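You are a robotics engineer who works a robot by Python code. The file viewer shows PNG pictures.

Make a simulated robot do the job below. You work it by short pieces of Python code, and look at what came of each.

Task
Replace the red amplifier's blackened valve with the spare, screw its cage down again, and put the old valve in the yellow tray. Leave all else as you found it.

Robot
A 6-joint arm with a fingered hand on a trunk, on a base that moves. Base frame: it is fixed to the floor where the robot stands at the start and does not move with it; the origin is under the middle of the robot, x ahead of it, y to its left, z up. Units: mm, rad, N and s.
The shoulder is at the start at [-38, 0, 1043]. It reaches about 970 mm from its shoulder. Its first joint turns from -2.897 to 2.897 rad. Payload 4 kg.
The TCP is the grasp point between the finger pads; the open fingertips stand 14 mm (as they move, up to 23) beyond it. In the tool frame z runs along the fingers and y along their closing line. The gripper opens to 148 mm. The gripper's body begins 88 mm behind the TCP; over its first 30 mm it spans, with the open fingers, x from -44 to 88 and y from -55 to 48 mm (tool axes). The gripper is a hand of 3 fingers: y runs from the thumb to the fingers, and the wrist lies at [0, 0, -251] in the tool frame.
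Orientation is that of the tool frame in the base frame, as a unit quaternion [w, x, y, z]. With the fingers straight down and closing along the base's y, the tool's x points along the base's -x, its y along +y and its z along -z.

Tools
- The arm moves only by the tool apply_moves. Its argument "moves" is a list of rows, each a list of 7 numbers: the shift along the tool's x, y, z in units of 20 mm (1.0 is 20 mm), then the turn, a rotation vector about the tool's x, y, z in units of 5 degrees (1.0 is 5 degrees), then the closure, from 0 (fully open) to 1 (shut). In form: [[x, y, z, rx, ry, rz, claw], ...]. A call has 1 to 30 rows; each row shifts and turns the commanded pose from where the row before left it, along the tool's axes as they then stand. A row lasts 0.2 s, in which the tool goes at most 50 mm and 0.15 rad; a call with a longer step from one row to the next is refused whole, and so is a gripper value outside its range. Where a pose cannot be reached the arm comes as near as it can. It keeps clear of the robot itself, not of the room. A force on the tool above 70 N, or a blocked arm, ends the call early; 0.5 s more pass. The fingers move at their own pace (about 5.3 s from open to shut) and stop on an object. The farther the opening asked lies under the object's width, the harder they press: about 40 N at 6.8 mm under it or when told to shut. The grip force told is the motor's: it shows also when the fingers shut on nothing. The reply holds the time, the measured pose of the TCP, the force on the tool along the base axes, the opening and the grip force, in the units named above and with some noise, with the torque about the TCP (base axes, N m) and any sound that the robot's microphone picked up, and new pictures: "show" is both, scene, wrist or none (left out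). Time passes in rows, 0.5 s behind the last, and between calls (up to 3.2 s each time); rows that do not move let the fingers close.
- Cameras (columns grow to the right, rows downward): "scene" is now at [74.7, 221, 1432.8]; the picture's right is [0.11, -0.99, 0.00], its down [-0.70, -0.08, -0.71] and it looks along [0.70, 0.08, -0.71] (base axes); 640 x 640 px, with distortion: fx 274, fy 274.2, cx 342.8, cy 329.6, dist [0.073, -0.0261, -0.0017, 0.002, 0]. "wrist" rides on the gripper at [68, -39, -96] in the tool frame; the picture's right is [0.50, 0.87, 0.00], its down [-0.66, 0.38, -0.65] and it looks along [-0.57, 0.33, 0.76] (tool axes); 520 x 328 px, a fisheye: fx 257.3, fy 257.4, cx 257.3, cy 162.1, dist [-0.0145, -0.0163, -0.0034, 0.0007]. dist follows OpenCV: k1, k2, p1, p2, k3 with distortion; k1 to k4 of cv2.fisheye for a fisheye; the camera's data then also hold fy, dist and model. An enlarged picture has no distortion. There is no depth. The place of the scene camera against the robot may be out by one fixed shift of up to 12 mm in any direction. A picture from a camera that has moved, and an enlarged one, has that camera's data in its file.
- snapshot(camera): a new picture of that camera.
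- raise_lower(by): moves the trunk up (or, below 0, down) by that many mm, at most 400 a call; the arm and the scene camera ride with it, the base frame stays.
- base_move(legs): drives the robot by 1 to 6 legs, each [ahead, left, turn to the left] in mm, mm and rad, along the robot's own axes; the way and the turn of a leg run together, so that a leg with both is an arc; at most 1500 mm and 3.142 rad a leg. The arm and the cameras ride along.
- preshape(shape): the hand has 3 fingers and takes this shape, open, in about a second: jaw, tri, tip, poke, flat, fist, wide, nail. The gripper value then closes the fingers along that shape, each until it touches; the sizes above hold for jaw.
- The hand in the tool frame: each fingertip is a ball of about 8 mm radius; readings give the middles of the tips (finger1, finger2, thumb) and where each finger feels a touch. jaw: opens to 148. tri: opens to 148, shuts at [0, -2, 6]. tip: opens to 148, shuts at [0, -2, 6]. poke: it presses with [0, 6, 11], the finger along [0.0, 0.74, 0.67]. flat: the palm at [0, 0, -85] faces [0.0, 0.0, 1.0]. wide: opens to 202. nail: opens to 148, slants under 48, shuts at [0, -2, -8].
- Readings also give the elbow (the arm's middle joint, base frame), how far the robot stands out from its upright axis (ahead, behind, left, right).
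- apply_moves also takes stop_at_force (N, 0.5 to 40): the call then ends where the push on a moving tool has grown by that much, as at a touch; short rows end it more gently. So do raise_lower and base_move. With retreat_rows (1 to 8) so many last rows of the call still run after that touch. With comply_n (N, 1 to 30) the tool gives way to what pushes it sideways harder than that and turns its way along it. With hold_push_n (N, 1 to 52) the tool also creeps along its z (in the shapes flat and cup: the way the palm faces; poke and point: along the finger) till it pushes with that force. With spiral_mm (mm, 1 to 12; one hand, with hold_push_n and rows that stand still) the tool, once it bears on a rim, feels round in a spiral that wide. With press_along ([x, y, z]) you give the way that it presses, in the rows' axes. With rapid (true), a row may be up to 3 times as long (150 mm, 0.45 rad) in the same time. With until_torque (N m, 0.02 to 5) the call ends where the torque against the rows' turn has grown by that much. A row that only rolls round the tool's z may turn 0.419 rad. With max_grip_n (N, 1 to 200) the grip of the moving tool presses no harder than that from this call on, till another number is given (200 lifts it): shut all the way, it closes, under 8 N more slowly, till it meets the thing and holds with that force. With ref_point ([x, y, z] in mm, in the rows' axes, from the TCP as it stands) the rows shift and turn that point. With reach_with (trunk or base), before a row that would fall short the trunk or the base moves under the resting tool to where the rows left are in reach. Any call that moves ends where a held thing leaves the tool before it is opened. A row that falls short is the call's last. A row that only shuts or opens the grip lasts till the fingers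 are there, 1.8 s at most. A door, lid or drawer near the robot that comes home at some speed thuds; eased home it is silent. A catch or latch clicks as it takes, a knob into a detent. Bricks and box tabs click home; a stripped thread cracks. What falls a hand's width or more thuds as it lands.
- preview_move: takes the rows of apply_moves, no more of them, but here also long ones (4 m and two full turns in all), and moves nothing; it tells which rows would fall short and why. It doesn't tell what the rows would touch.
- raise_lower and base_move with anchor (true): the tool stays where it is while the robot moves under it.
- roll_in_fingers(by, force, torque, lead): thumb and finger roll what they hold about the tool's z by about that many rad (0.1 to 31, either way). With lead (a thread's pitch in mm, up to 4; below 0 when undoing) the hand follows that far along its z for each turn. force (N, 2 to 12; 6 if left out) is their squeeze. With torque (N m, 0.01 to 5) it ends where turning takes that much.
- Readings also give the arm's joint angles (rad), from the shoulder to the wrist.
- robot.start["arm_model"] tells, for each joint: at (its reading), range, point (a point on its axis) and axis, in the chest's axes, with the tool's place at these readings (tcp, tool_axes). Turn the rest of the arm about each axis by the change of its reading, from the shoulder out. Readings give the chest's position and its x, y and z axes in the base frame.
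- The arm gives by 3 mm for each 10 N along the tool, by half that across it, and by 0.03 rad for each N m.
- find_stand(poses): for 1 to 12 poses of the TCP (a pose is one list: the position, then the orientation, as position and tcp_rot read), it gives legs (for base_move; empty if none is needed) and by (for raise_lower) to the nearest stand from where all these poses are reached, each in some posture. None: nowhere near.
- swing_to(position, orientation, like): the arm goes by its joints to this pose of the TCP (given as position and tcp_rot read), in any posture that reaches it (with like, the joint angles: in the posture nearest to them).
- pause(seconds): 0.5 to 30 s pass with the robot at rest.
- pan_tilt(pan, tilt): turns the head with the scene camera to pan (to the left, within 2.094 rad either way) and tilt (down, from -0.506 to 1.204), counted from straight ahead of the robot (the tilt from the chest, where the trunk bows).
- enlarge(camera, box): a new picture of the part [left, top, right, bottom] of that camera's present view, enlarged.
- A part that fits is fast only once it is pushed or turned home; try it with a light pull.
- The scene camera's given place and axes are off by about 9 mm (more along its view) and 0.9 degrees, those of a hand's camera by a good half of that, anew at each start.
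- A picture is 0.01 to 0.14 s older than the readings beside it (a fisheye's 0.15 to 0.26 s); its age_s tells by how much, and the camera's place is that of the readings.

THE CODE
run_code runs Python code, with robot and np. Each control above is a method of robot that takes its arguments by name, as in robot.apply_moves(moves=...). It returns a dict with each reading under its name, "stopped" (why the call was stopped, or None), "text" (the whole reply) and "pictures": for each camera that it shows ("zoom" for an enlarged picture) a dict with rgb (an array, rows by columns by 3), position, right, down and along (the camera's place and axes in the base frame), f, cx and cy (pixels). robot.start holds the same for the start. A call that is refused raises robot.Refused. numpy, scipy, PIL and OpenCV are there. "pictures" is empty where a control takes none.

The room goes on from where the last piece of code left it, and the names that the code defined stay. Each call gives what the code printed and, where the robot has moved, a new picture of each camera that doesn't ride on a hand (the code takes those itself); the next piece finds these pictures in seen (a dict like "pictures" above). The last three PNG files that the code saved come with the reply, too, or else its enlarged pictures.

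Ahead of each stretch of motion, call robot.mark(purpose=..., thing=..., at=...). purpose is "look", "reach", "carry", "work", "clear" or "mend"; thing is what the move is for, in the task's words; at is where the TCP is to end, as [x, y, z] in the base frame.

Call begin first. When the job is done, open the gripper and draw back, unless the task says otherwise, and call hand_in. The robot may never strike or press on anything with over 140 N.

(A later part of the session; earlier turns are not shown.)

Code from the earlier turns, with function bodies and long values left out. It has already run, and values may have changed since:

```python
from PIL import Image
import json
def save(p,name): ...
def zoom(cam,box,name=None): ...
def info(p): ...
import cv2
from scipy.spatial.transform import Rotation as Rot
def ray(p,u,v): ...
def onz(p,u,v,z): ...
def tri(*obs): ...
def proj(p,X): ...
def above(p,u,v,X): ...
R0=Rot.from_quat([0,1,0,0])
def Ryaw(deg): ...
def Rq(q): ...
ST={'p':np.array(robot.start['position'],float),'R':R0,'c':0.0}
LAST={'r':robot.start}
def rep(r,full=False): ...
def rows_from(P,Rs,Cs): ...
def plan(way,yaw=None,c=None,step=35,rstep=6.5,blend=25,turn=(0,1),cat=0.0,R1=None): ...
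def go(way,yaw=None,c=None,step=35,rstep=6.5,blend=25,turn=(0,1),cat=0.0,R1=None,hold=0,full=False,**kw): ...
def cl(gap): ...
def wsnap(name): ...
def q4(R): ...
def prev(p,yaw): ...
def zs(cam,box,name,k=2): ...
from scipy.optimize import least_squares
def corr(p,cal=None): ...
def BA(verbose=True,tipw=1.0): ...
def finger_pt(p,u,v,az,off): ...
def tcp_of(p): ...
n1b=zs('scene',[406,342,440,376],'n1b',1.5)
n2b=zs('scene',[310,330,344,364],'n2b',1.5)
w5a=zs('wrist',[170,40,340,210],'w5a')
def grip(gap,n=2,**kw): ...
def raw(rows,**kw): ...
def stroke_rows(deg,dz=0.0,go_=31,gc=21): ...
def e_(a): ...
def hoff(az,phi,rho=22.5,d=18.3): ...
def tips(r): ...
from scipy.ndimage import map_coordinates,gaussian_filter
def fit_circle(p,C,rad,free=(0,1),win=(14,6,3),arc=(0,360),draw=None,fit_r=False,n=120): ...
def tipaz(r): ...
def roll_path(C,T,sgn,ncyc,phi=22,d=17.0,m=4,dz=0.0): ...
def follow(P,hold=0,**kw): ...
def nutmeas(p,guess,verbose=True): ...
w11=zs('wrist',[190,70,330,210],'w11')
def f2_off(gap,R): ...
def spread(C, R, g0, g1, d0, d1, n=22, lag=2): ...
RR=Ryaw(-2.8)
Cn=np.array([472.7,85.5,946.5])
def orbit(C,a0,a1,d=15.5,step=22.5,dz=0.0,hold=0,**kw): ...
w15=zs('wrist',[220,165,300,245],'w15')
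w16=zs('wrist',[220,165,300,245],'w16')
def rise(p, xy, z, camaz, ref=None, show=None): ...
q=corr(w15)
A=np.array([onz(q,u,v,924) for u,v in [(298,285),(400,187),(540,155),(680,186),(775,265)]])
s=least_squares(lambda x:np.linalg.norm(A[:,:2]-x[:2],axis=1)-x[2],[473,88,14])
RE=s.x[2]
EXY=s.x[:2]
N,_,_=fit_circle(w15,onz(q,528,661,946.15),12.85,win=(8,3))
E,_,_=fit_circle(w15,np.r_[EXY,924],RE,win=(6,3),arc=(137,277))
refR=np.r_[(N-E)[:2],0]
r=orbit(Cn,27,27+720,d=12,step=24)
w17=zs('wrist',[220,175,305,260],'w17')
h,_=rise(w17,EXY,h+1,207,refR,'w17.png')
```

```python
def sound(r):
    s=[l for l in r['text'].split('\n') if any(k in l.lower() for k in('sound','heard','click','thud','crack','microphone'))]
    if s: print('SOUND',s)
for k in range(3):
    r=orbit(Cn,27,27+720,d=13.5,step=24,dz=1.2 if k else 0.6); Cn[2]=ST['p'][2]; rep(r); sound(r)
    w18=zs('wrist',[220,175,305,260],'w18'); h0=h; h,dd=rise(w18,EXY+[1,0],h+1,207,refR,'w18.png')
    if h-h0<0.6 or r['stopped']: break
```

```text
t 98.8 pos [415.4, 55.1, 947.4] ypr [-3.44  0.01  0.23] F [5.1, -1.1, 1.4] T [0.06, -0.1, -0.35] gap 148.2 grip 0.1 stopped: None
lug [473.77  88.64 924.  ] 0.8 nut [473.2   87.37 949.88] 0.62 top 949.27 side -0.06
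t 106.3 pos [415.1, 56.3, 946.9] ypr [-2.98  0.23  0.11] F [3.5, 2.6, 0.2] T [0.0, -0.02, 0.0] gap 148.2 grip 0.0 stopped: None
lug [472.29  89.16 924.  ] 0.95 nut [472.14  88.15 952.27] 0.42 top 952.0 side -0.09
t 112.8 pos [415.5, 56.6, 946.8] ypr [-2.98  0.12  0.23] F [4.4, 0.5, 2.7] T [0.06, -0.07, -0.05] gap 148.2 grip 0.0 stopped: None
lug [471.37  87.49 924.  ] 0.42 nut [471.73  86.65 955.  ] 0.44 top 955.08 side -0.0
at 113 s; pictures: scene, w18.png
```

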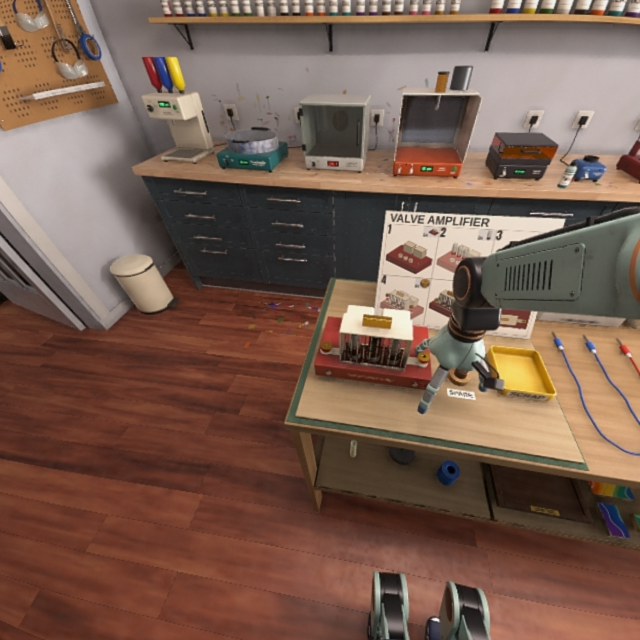

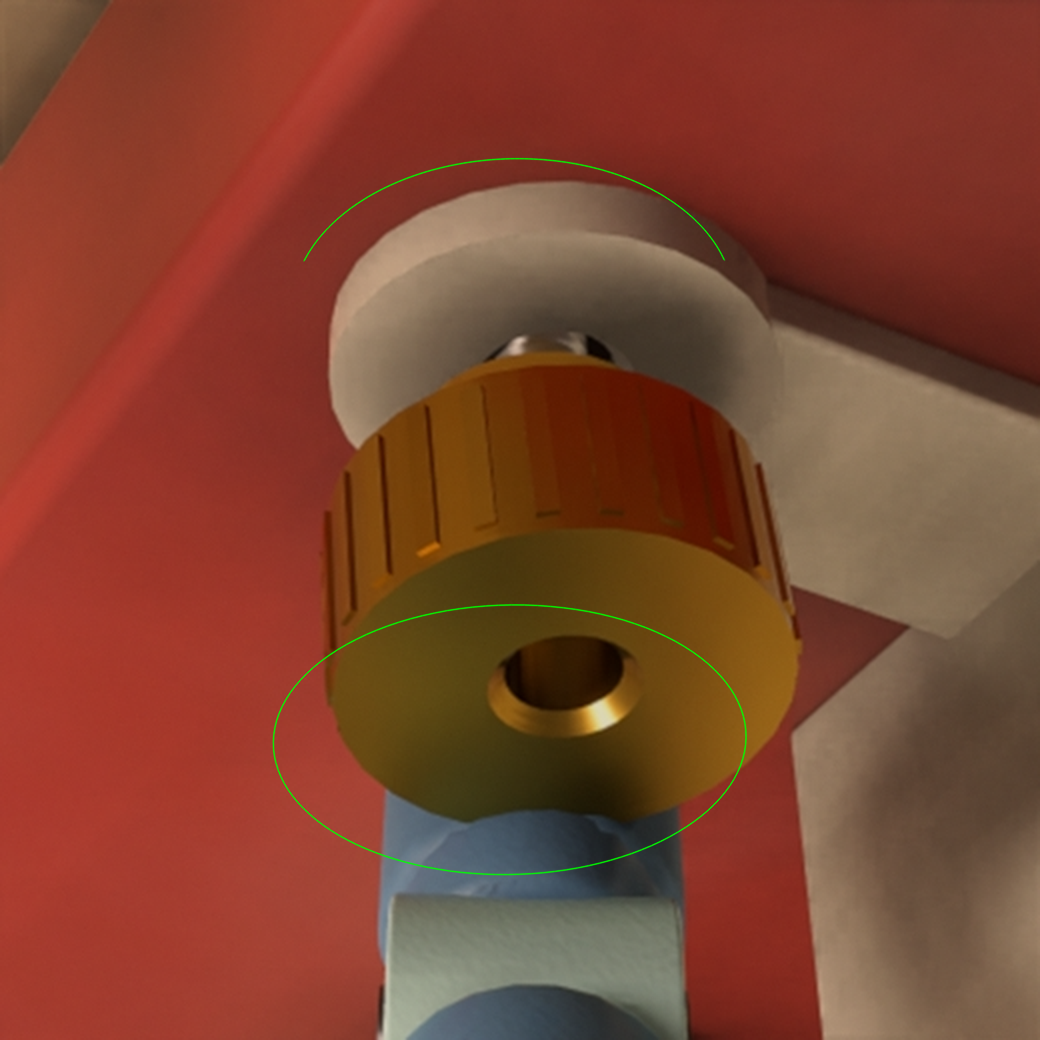

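```python
def cmdpose():
    t=robot.preview_move(moves=[[0,0,0,0,0,0,ST['c']]])['text']; A=np.array(json.loads(t.split('(base frame):')[1].strip().split('\n')[0]))
    return (A-ST['R'].apply(np.array(LAST['r']['fingertips']))).mean(0)
print(cmdpose(),ST['p'])
def gather(C,R,g0,g1,n=20,lag=2,d=30):
    # close from g0 to g1 while the hand comes over the nut; finger2 keeps clear behind it
    u=f2_off(0,R); u/=np.linalg.norm(u); P=[];Cs=[]; z0=ST['p'][2]
    for k in range(1,n+lag+1):
        b=min(k/n,1); a=np.clip((k-lag)/n,0,1)
        dd=d+(g1/2+8.4-d)*max(0,b*4-3)
        if k==1: dd=22
        q=C+u*dd-f2_off(g0+(g1-g0)*b,R); q[2]=z0+(C[2]-z0)*b; P.append(q); Cs.append(cl(g0+(g1-g0)*a))
    return raw(rows_from(P,[R]*len(P),Cs))
robot.mark(purpose='reach',thing="cage's loosened right thumb nut",at=[473,87.5,951])
r=gather(np.r_[Cn[:2],951],RR,148,42); rep(r); tips(r); print(cmdpose(),ST['p'])
w19=zs('wrist',[190,70,330,210],'w19'); print(tcp_of(w19)[0])
```

```text
[414.09275857  54.84253873 946.26666667] [411.62064789  54.05532013 949.5       ]
t 117.9 pos [475.3, 87.0, 947.0] ypr [-2.86  0.35  0.11] F [0.2, -0.9, 0.0] T [0.02, 0.01, -0.03] gap 40.8 grip 0.1 stopped: None
[[22.2, 13.5, 5.5], [-22.0, 13.2, 4.5], [0.0, -26.6, 4.3]] None [-0.13, -0.24, 0.38] [26.  25.7 26.6]
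[475.39829208  85.63011648 947.76666667] [472.70057528  85.50029566 951.        ]
[473.74561009  86.70601643 947.59024615]
at 118 s; pictures: scene, w19.png
```

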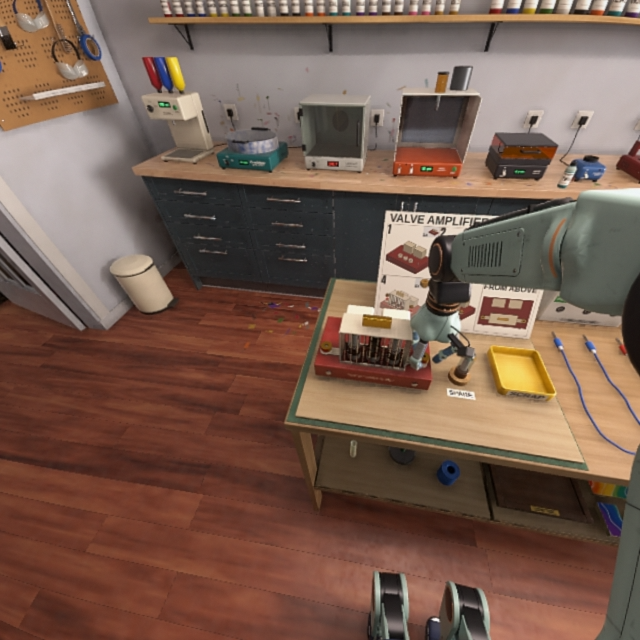

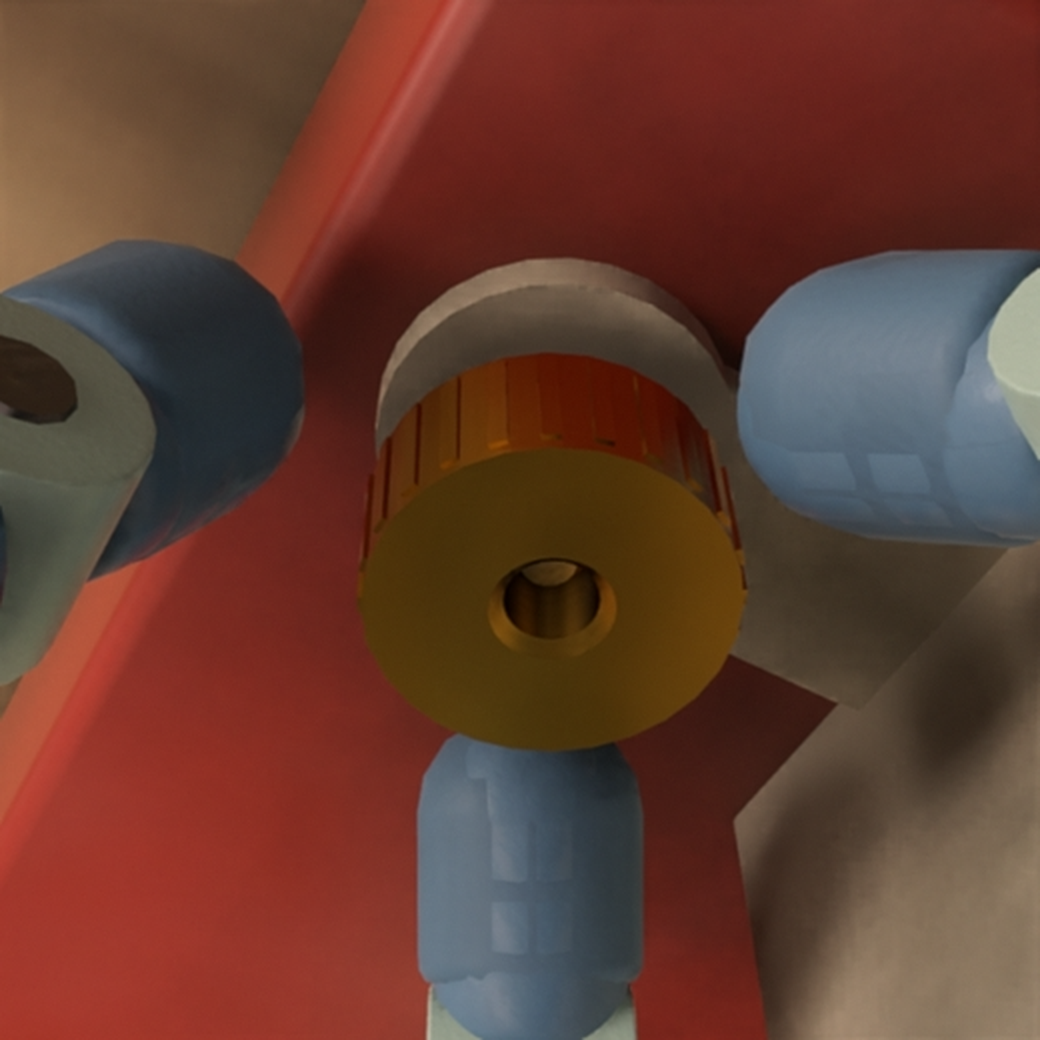

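```python
def nut_uv(p):
    # centre of the nut's top face from its dark hole / gold disc
    im=p['rgb'].astype(float); R_,G,B=[gaussian_filter(im[...,k],2) for k in range(3)]
    m=((B<0.45*G)&(G>0.58*R_)&(G<1.05*R_)&(G>20)).astype(np.uint8); m=cv2.morphologyEx(m,cv2.MORPH_OPEN,np.ones((15,15),np.uint8))
    cs,_=cv2.findContours(m,cv2.RETR_EXTERNAL,cv2.CHAIN_APPROX_NONE); c=max(cs,key=cv2.contourArea); M=cv2.moments(cv2.convexHull(c)); return M['m10']/M['m00'],M['m01']/M['m00']
print(nut_uv(w19),nut_uv(w11),nut_uv(w17))
N,_,ok=fit_circle(w19,onz(corr(w19),552,607,949.5),12.85,win=(8,3)); print(N,ok)
h,_=rise(w19,(N-refR)[:2],949.5,207,refR)
ST['p'][2]-=3.0
r=go([ST['p']+1.4*e_(117)+[0,0,1]],None,cl(21),hold=3,max_grip_n=12); tips(r)
w20=zs('wrist',[190,70,330,210],'w20')
robot.mark(purpose='carry',thing="cage's right thumb nut, to the board",at=[380,20,891])
r=go([ST['p']+[0,0,22]],step=6,stop_at_force=6); tips(r); sound(r)
w21=zs('wrist',[190,70,330,210],'w21')
```

```text
(553.8259154795352, 597.5284315935511) (532.3319910889888, 599.2618439081681) (528.9774803658077, 627.4292464199148)
[472.78984458  87.77019993 949.5       ] 0.44166666666666665
lug [472.68  88.58 924.  ] 0.85 nut [472.22  87.36 950.5 ] 0.66 top 949.48 side -0.08
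t 119.2 pos [474.5, 87.6, 948.2] ypr [-2.86  0.35  0.11] F [0.1, -1.5, -0.9] T [0.0, -0.01, 0.01] gap 26.7 grip 9.4 stopped: None
[[16.0, 8.9, 3.9], [-16.2, 8.4, 5.3], [0.6, -18.0, 5.4]] [[10.4, 6.4, 4.5], [-12.3, 5.9, 5.1], [0.8, -13.0, 4.5]] [-0.22, -0.73, -0.09] [18.3 18.2 18. ]
t 120.7 pos [475.0, 87.9, 970.1] ypr [-2.86  0.23  0.11] F [-0.1, -0.4, -0.7] T [0.03, 0.0, 0.04] gap 26.3 grip 10.2 stopped: None
[[16.0, 8.9, 3.9], [-15.5, 10.5, 4.3], [0.6, -18.0, 5.4]] [[9.8, 6.8, 4.7], [-12.6, 5.7, 5.4], [0.3, -12.4, 4.7]] None [18.3 18.7 18. ]
at 121 s; pictures: scene, w20.png, w21.png
```

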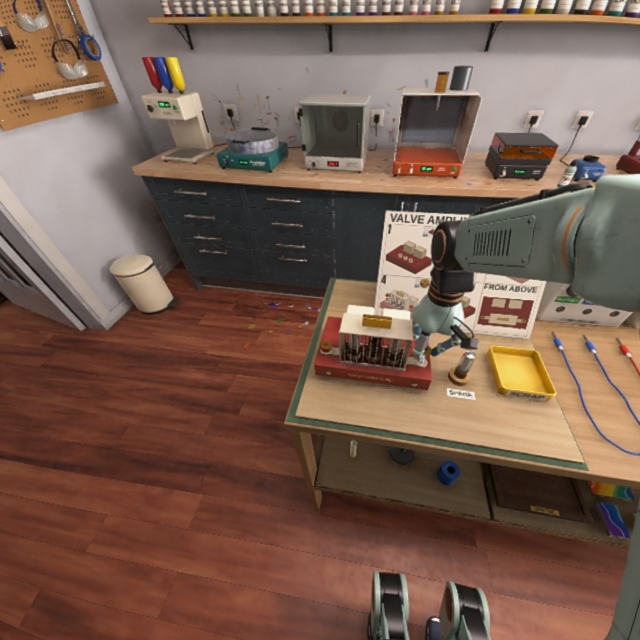

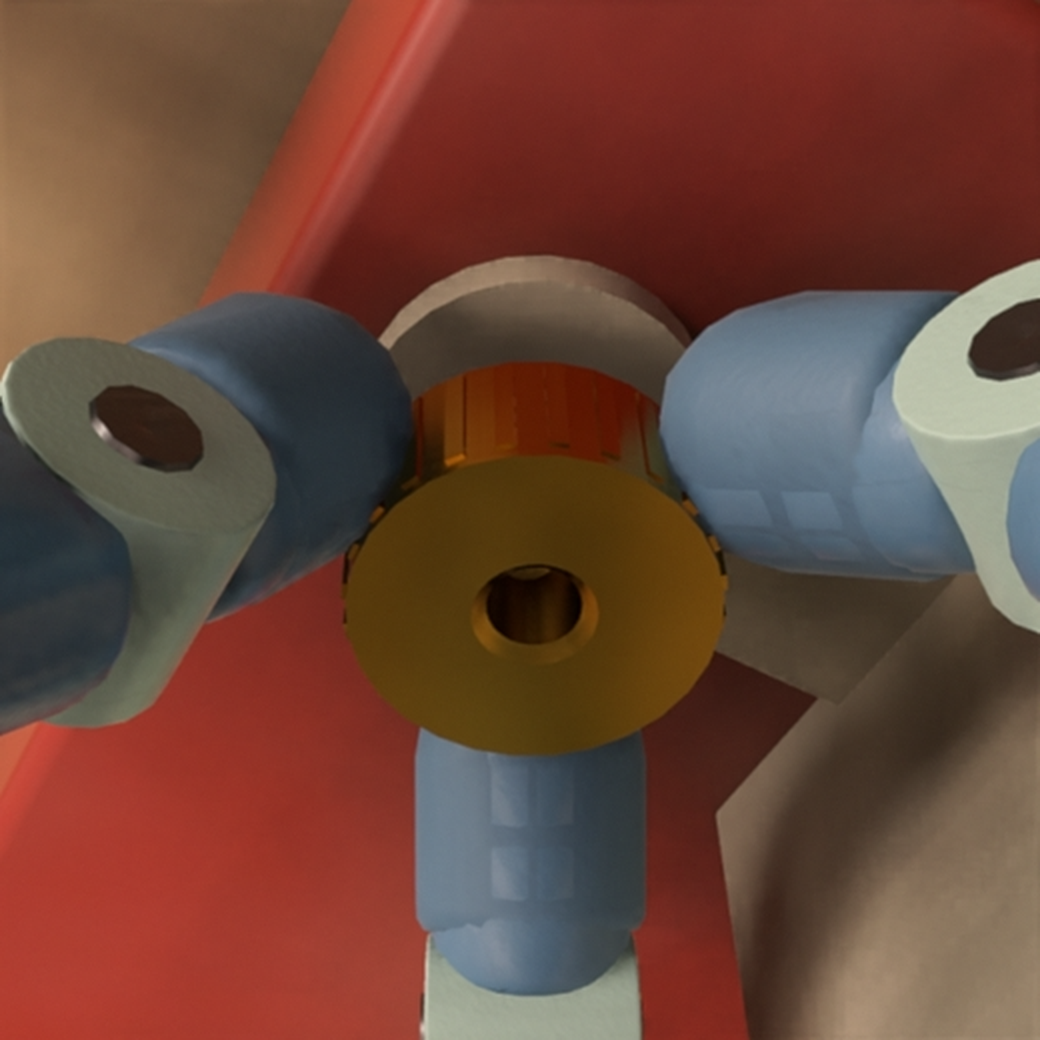

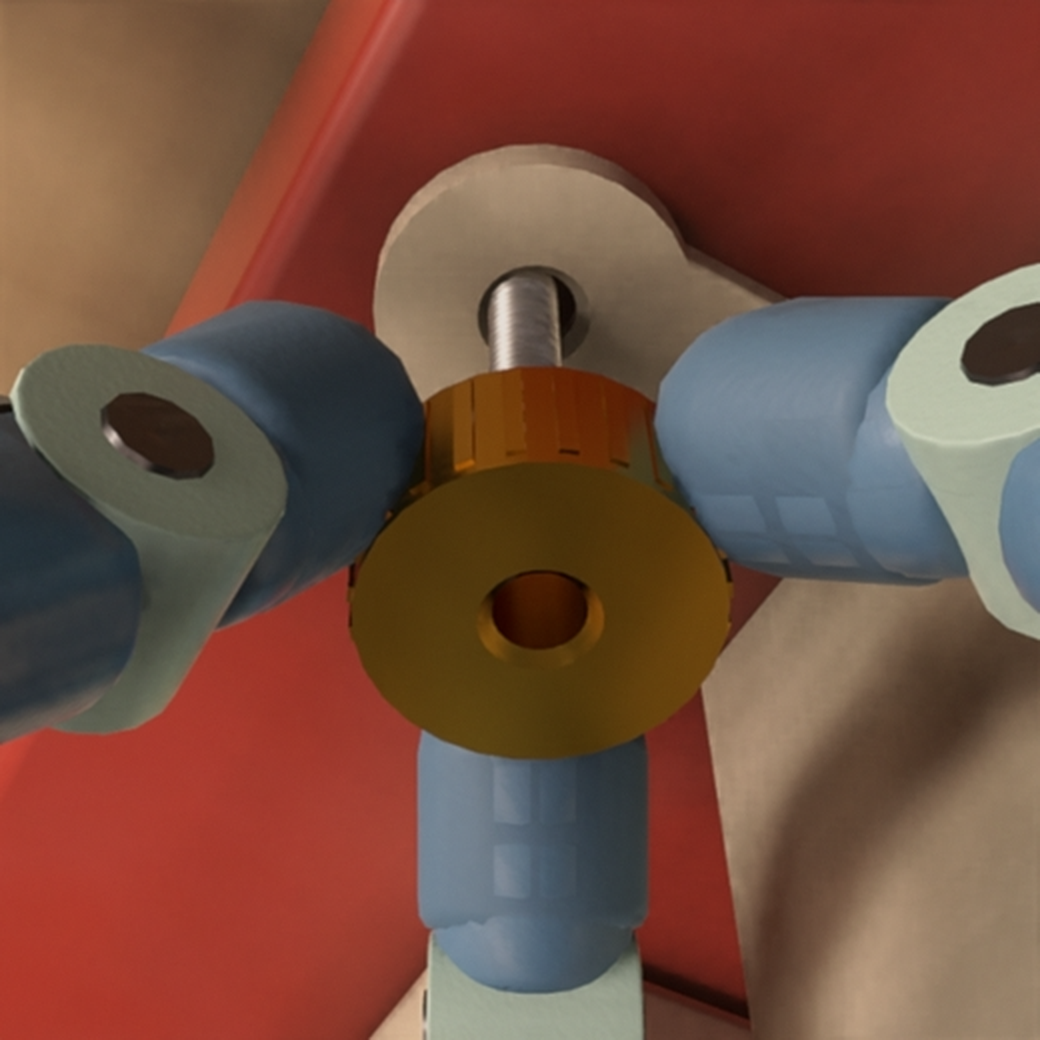

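```python
GR=ST['p'].copy(); print('grip pose right',GR,cmdpose())
robot.mark(purpose='carry',thing="cage's right thumb nut, to the board",at=[372,-30,890])
r=go([[420,62,972],[372,-30,935],[372,-30,896]],step=35,blend=40)
r=go([[372,-30,886]],step=1.2,stop_at_force=2.5,full=True); print(cmdpose())
w22=zs('wrist',[190,70,330,210],'w22')
```

```text
grip pose right [472.06498858  86.7477048  971.        ] [475.01009902  87.18264555 970.86666667]
t 122.7 pos [375.1, -28.4, 894.9] ypr [-2.86  0.23  0.22] F [0.1, 0.5, 0.0] T [-0.01, 0.02, -0.03] gap 26.4 grip 12.0 stopped: None
clock: 125.4
position: [374.3, -28.5, 887.4]
tcp_rot: [-0.002, 0.025, 1.0, 0.001]
contact_force: [0.0, 0.5, 1.2]
ft_torque: [-0.01, -0.05, -0.02]
finger_gap: 26.6
grip_force: 11.7
shape: tip
fingertips: [[15.0, 9.1, 3.7], [-16.4, 9.5, 3.6], [0.6, -18.0, 5.4]]
touch: [[9.9, 7.0, 4.0], [-12.3, 5.9, 3.9], [1.1, -12.2, 4.7]]
joint angles: [0.075, 0.173, 0.0, 2.101, 0.024, 0.691, -1.611]
elbow: [129.8, -5.9, 1381.7]
joints allow a turn about the tool's z of: [4.538, -1.396]
trunk travel left (down, up): [-194.0, 122.0]
robot x, y, heading: [-0.8, -2.7, -0.001]
stands out: [434.0, 310.0, 331.0, 260.0]
chest position: [-66.8, -0.7, 1049.0]
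chest axes: [[0.9835, 0.0, -0.1809], [0.0, 1.0, 0.0], [0.1809, 0.0, 0.9835]]
head pan, tilt: [0.112, 0.787]
stopped in row 10: the force on the tool changed by as much as was asked; the commanded pose now lies on the row's line, as far along as the tool got
[374.40705189 -29.19531029 886.90065725]
at 125 s; pictures: scene, w22.png
```

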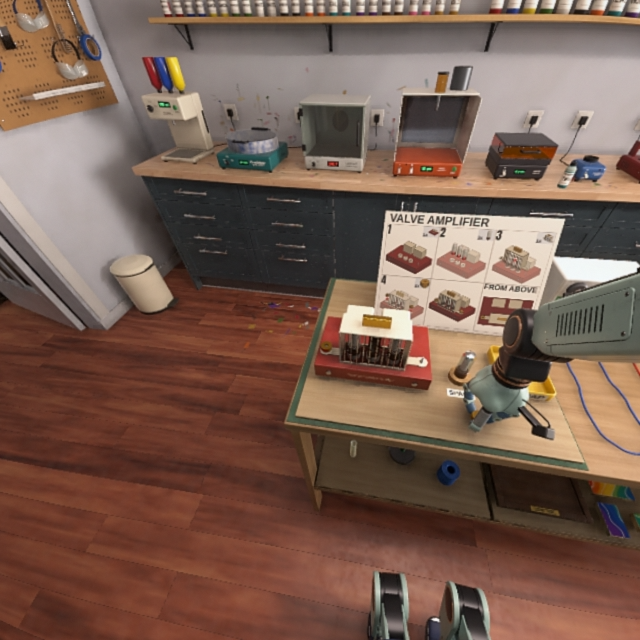

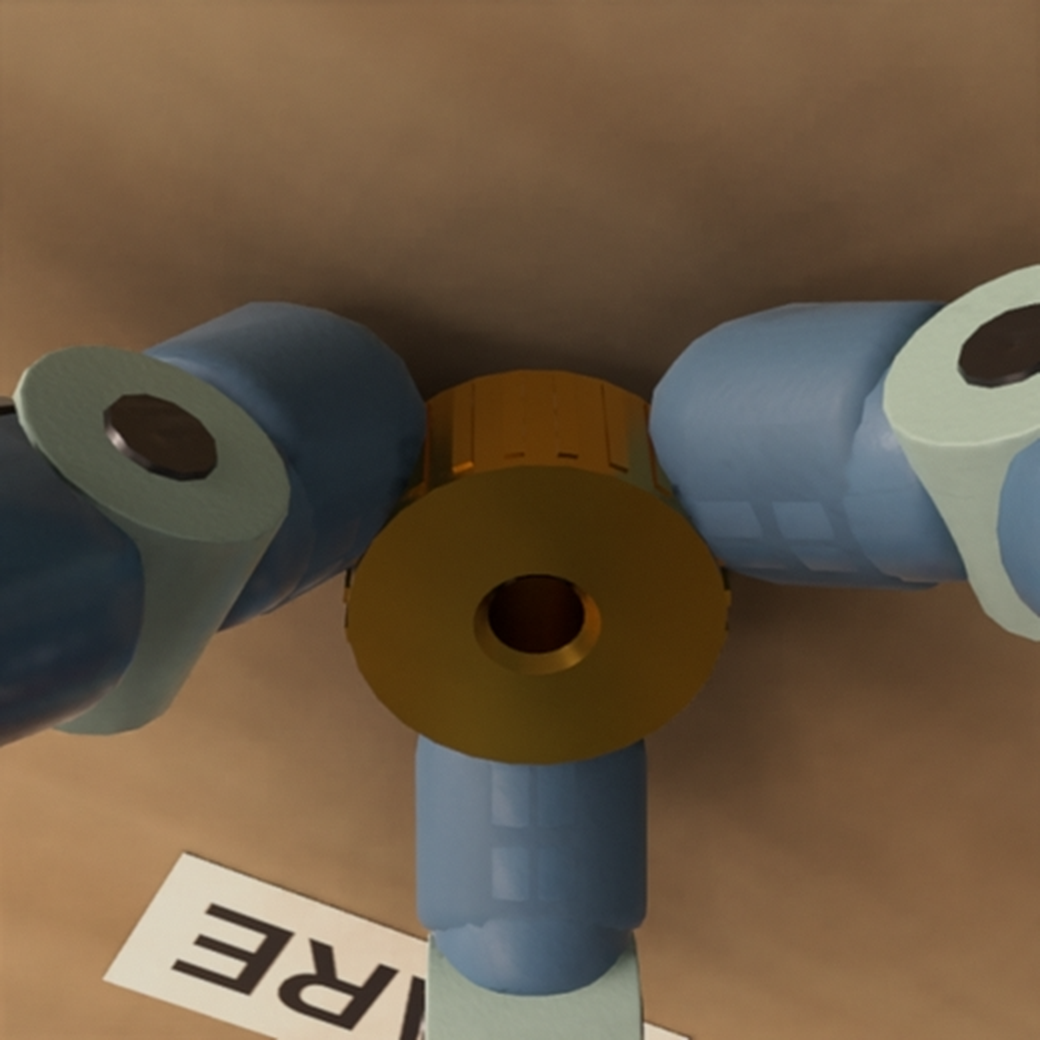

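```python
OFF=np.array([2.7,0.5,-0.1])
def go(way,yaw=None,c=None,step=35,rstep=6.5,blend=25,turn=(0,1),cat=0.0,R1=None,hold=0,full=False,**kw):
    P,Rs,Cs=plan(way,yaw,c,step,rstep,blend,turn,cat,R1); p0=ST['p'].copy()
    rows=rows_from(P,Rs,Cs)+[[0,0,0,0,0,0,float(Cs[-1])]]*hold
    assert len(rows)<=30,len(rows)
    r=robot.apply_moves(moves=rows,**kw)
    ST.update(p=P[-1].copy(),R=Rs[-1],c=Cs[-1]); rep(r,full); sound(r)
    if r['stopped']:
        Rm=Rq(r['tcp_rot'])
        if (Rm.inv()*ST['R']).magnitude()>0.03: ST['R']=Rm
        q=cmdpose()-OFF; D=np.vstack([p0,P]); D=np.stack([np.interp(np.arange(0,len(D)-1+1e-9,.01),np.arange(len(D)),D[:,k]) for k in range(3)],1)
        j=np.linalg.norm(D-q,axis=1).argmin(); ST['p']=D[j] if np.linalg.norm(D[j]-q)<1.2 else q
        print('now at',ST['p'].round(1),'read',q.round(1))
    return r
ST.update(p=np.array([372,-30,887.1]),R=RR); PARK_R=ST['p'].copy()
robot.mark(purpose='clear',thing="cage's right thumb nut",at=[372,-30,950])
r=grip(44,2); rep(r); tips(r)
print(onz(corr(n2b),470,454,943.9),onz(corr(n1b),489,451,943.9))
RL=Ryaw(-62.8)
robot.mark(purpose='reach',thing="cage's left thumb nut",at=[483,313,946])
r=go([[372,-30,965],[385,230,1070],[482.3,312.5,1070],[482.3,312.5,1000]],-62.8,cl(40),step=42,blend=45,turn=(0.1,0.75),cat=0.5); tips(r)
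p=wsnap('v23'); w23=zs('wrist',[170,40,340,210],'w23'); print(tcp_of(w23)[0])
```

```text
t 126.9 pos [374.3, -28.5, 887.3] ypr [-2.86  0.23  0.11] F [-0.3, 0.6, 0.1] T [0.03, 0.01, -0.01] gap 43.5 grip 0.0 stopped: None
[[26.4, 15.1, 6.2], [-25.8, 15.5, 5.5], [0.2, -30.1, 5.5]] None [0.09, 0.11, 0.31] [30.4 30.1 30.1]
[482.1964967  313.15288744 943.9       ] [473.09463873  87.77695465 943.9       ]
t 130.6 pos [487.1, 313.0, 1000.4] ypr [-62.77   0.14  -0.22] F [0.0, 0.1, 0.3] T [0.03, 0.0, 0.01] gap 39.4 grip 0.0 stopped: None
[[23.7, 14.7, 5.7], [-24.8, 14.1, 6.2], [0.1, -28.0, 6.3]] None None [27.9 28.5 28. ]
[484.86022478 312.69228064 999.31136577]
at 131 s; pictures: scene, v23.png, w23.png
```

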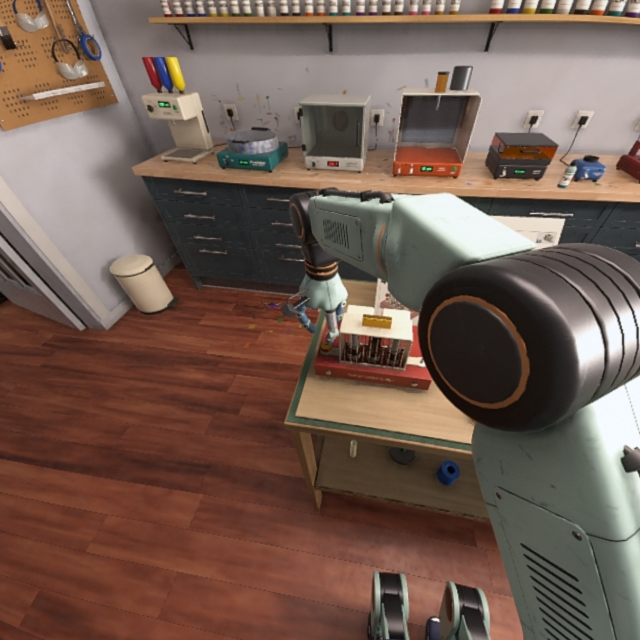

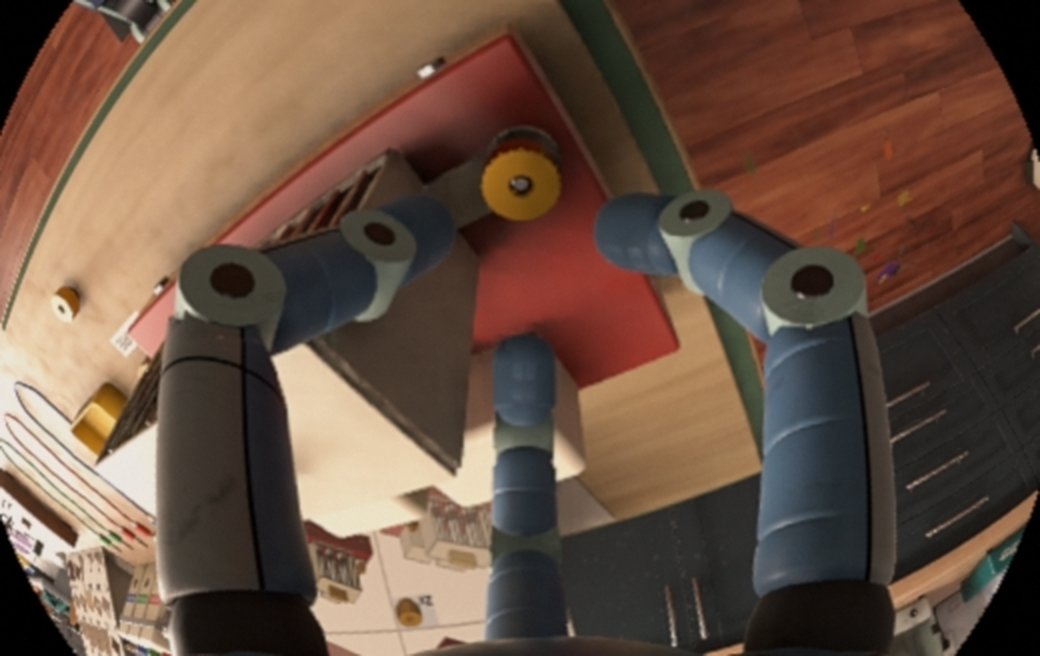

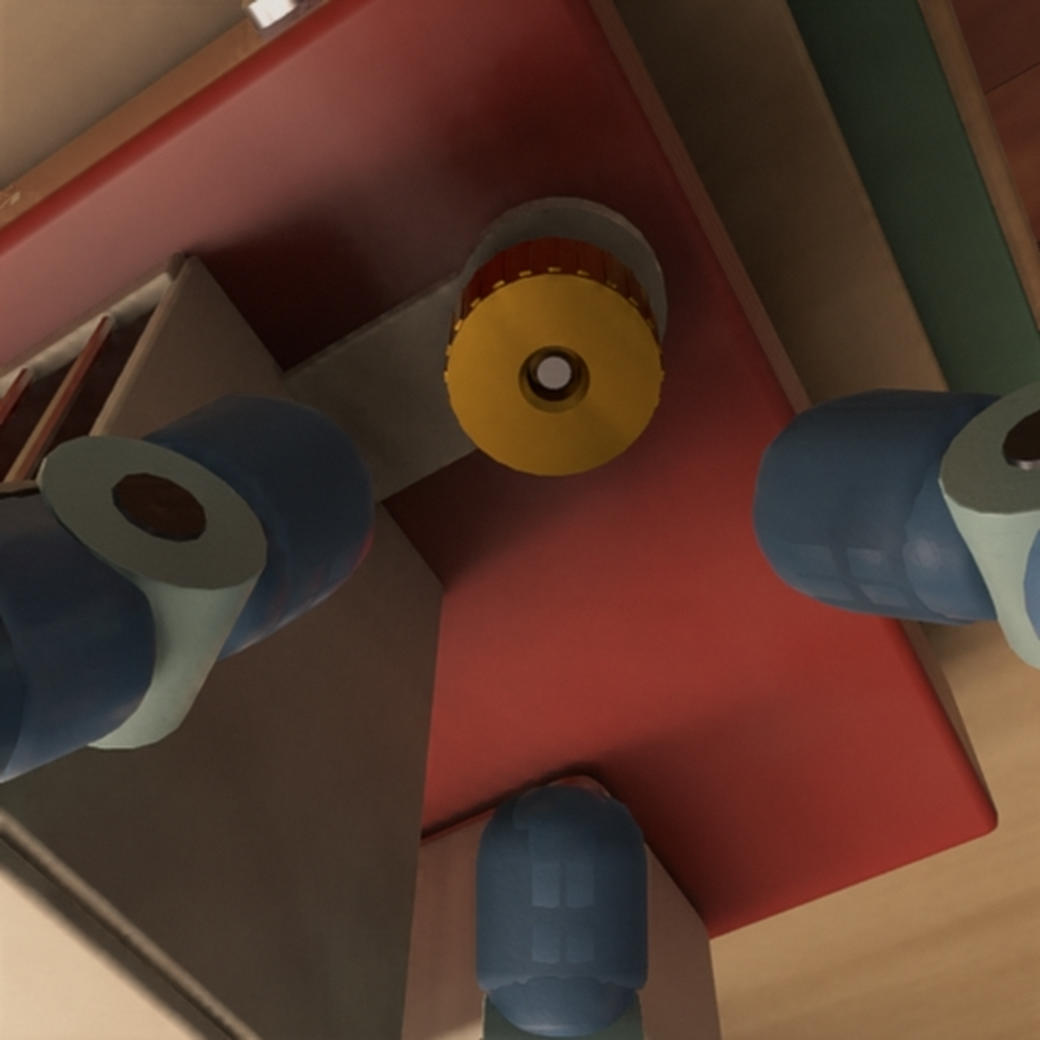

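```python
N,rn,ok=fit_circle(w23,onz(corr(w23),554,378,945.8),12.85,win=(8,3),fit_r=True); t=tcp_of(w23)[0]; print(N,rn,ok,N-t,cmdpose()-ST['p'])
N5,rn,ok=fit_circle(w5a,onz(corr(w5a),549,404,945.8),12.85,win=(8,3),fit_r=True); print(rn,N5-tcp_of(w5a)[0])
CL=np.r_[ST['p'][:2]+(N-t)[:2],945.5]; print(CL)
r=go([CL],-62.8-7.5,cl(37),step=18,turn=(0.3,1),stop_at_force=8); tips(r)
w24=zs('wrist',[190,70,330,210],'w24'); dN,_=nutmeas(w24,onz(corr(w24),*np.add(nut_uv(w24),[0,10]),946))
```

```text
[480.97047544 315.01408378 945.8       ] 12.490104185722258 0.8916666666666667 [ -3.88974934   2.32180315 -53.51136577] [2.97712299 0.67457934 0.73333333]
12.967403141100007 [ -0.62559714  -0.48943972 -53.83924933]
[478.41025066 314.82180315 945.5       ]
t 133.1 pos [481.3, 316.8, 946.2] ypr [-70.37   0.22  -0.29] F [-0.2, 0.9, 1.0] T [-0.03, 0.0, 0.01] gap 37.0 grip 0.1 stopped: None
[[23.0, 13.4, 6.2], [-22.6, 13.1, 6.2], [-0.3, -26.4, 6.1]] None None [26.6 26.1 26.4]
stud [482.13 315.41 943.9 ] 1.0 nut [482.05 315.48 946.  ] r 12.7 0.86 top by stud 945.86 nut-tcp [ 2.06 -1.39 -1.12]
at 133 s; pictures: scene, w24.png
```

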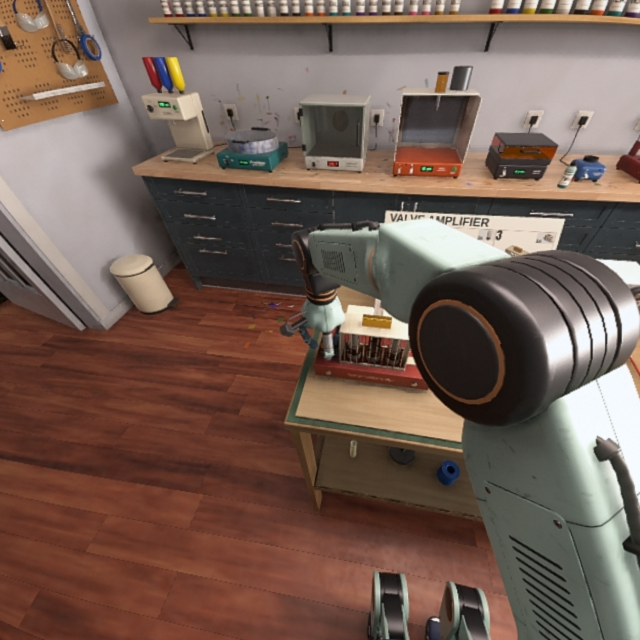

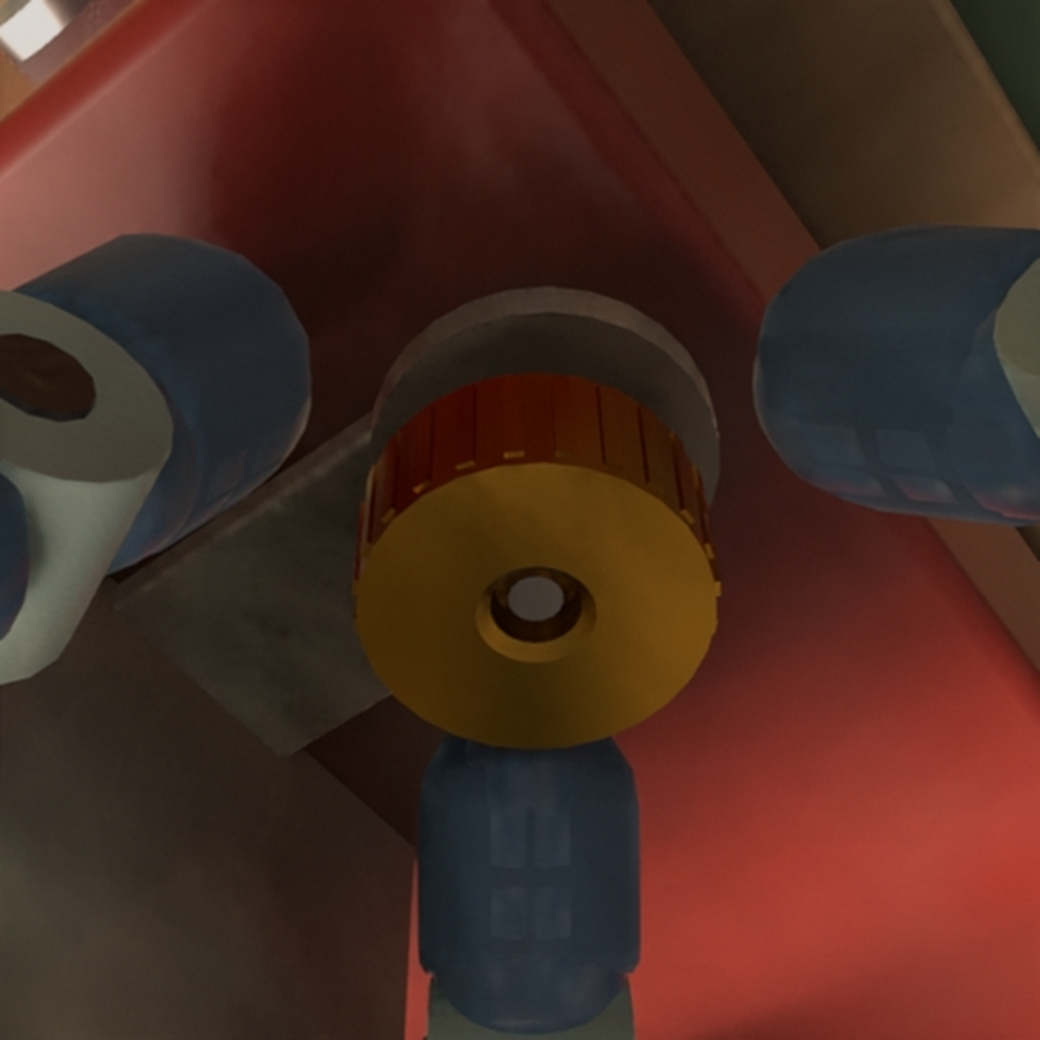

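```python
def nutrel(p,uv=None,rtrue=12.9):
    q=corr(p); t,R=tcp_of(p); uv=np.add(nut_uv(p),[0,10]) if uv is None else uv; best=None
    for r0 in (12.2,12.55,12.9,13.2):
        N,rn,ok=fit_circle(p,onz(q,*uv,t[2]),r0,win=(14,6,3),fit_r=True)
        if best is None or ok>best[2]: best=(N,rn,ok)
    N,rn,ok=best; o=np.array(q['position']); N=o+(N-o)*rtrue/rn
    print('nut top - tcp',(N-t).round(2),'fit',round(ok,2)); return N-t
nutrel(w11);nutrel(w20);nutrel(w21)
d=nutrel(w24); CL=ST['p']+d-[0,0,1.0]; print(CL)
robot.mark(purpose='work',thing="unscrew the cage's left thumb nut",at=[483,313,946])
r=go([CL],None,cl(21),hold=2,max_grip_n=25); tips(r)
cc=cl(21); r=raw([[0,0,0,0,0,-1.5,cc]]*2+[[0,0,0,0,0,0,cc]]); rep(r)
w25=zs('wrist',[190,70,330,210],'w25'); nutrel(w25)
r=raw(stroke_rows(15,0,38)); rep(r)
r=raw(stroke_rows(15,0,38)); rep(r); tips(r)
w26=zs('wrist',[190,70,330,210],'w26'); nutrel(w26); nutmeas(w26,onz(corr(w26),*np.add(nut_uv(w26),[0,10]),946))
```

```text
nut top - tcp [ 0.16 -0.09  1.49] fit 0.75
nut top - tcp [0.04 0.17 1.92] fit 0.76
nut top - tcp [-0.45  0.23  2.74] fit 0.6
nut top - tcp [ 3.04 -2.16 -2.75] fit 0.87
[481.44573154 312.66604694 941.74897759]
t 134.2 pos [484.9, 313.9, 942.9] ypr [-70.46   0.15  -0.39] F [0.6, 0.3, 0.0] T [0.03, -0.01, -0.06] gap 24.9 grip 16.8 stopped: None
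[[14.8, 9.1, 3.8], [-16.2, 8.4, 4.7], [-0.8, -17.7, 4.3]] [[11.6, 6.3, 4.0], [-11.7, 7.4, 5.0], [-1.8, -13.1, 5.1]] [0.25, -0.42, 0.15] [17.4 18.2 17.7]
t 135.5 pos [485.0, 313.7, 942.9] ypr [-55.44   0.41  -0.21] F [0.1, -0.9, 0.3] T [-0.02, -0.01, 0.0] gap 24.9 grip 17.6 stopped: None
nut top - tcp [-0.13 -0.37  4.48] fit 0.85
t 138.2 pos [484.1, 313.1, 942.2] ypr [-55.69   0.41  -0.21] F [-1.6, -0.4, 0.4] T [-0.01, 0.0, -0.01] gap 22.6 grip 8.7 stopped: None
t 141.1 pos [484.1, 312.6, 942.0] ypr [-55.28   0.41  -0.21] F [1.0, -0.1, -0.6] T [-0.01, 0.01, -0.04] gap 25.3 grip 17.2 stopped: None
[[15.7, 9.2, 4.6], [-15.5, 8.9, 5.3], [-0.6, -17.2, 5.8]] [[11.8, 6.5, 5.1], [-11.5, 7.1, 5.2], [-0.9, -12.1, 5.2]] None [18.2 17.9 17.2]
nut top - tcp [0.11 0.43 3.85] fit 0.83
stud [484.07 312.86 943.9 ] 1.0 nut [484.06 312.83 946.  ] r 13.05 0.69 top by stud 946.01 nut-tcp [0.96 0.02 2.6 ]
at 141 s; pictures: scene, w25.png, w26.png
```

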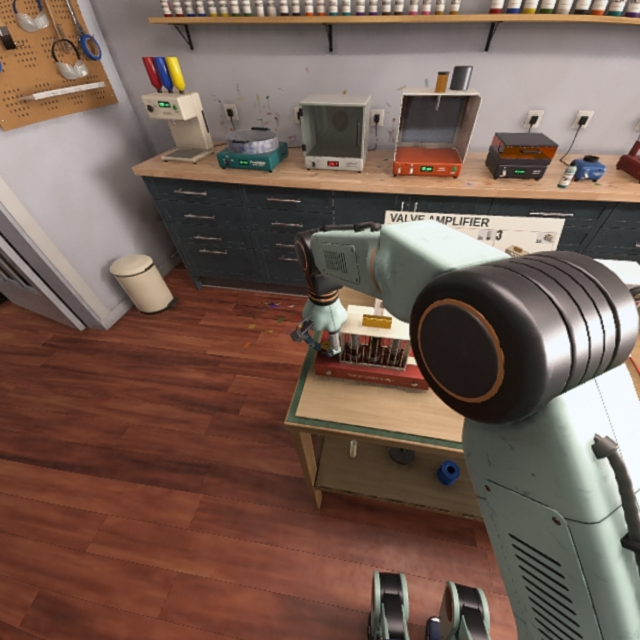

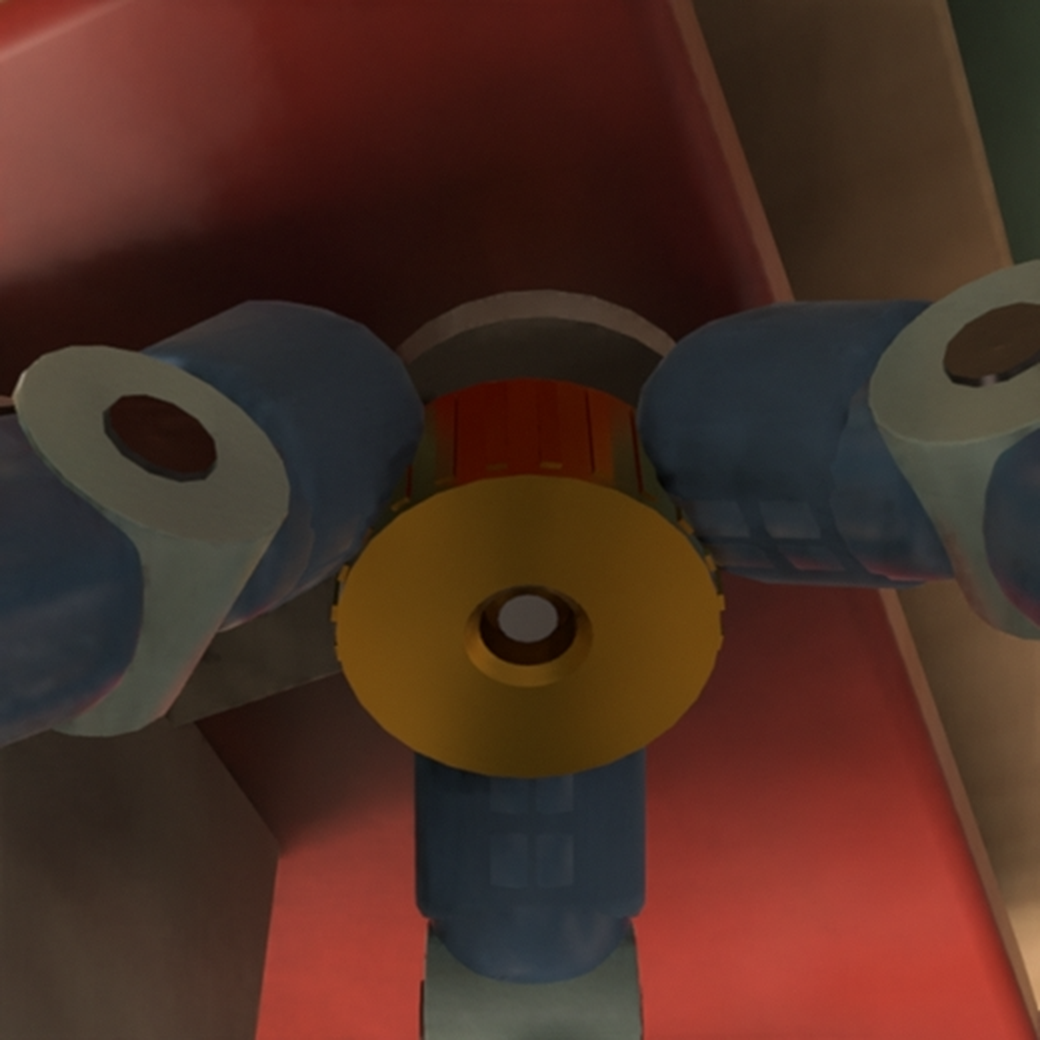

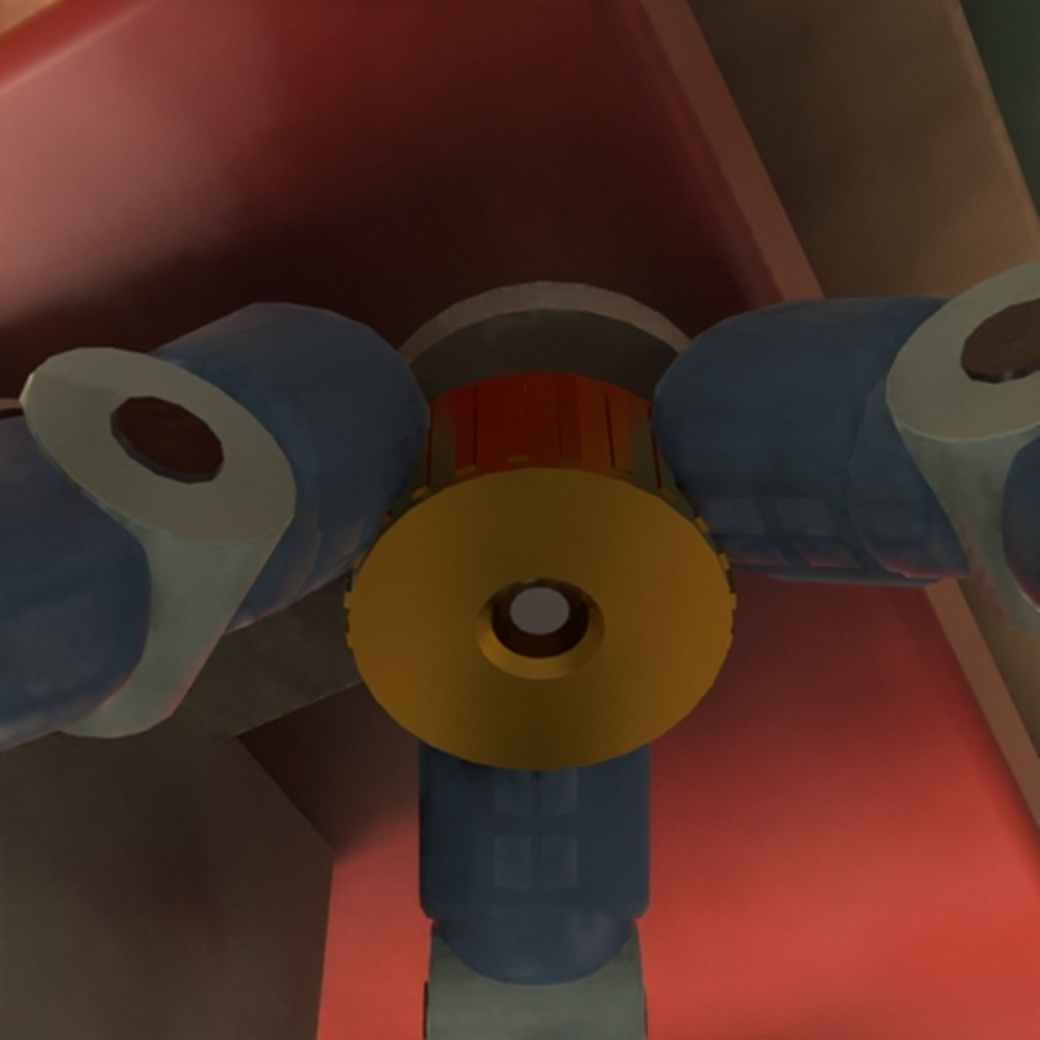

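```python
sE=zoom('scene',[310,285,440,415],'sE.png')
w27=zs('wrist',[190,70,330,210],'w27'); info({k:v for k,v in w27.items() if k not in('r','cmd')})
for p in (w24,w25,w26,w27): print((Rot.from_matrix(tcp_of(p)[1])*R0.inv()).as_euler('ZYX',degrees=True).round(2),p['age_s'])
```

```text
{'position': [413.2, 346.1, 1040.3], 'right': [0.4286, 0.9035, -0.0017], 'down': [0.6894, -0.3258, 0.6471], 'along': [0.5841, -0.2784, -0.7624], 'f': 1773.0, 'cx': 498.7, 'cy': 691.1, 'age_s': 0.244, 'cam': 'wrist'} (1040, 1040, 3)
[-70.39   0.28  -0.37] 0.237
[-55.4    0.61  -0.31] 0.246
[-55.38   0.52  -0.42] 0.244
[-55.38   0.52  -0.42] 0.244
at 141 s; pictures: sE.png, w27.png
```

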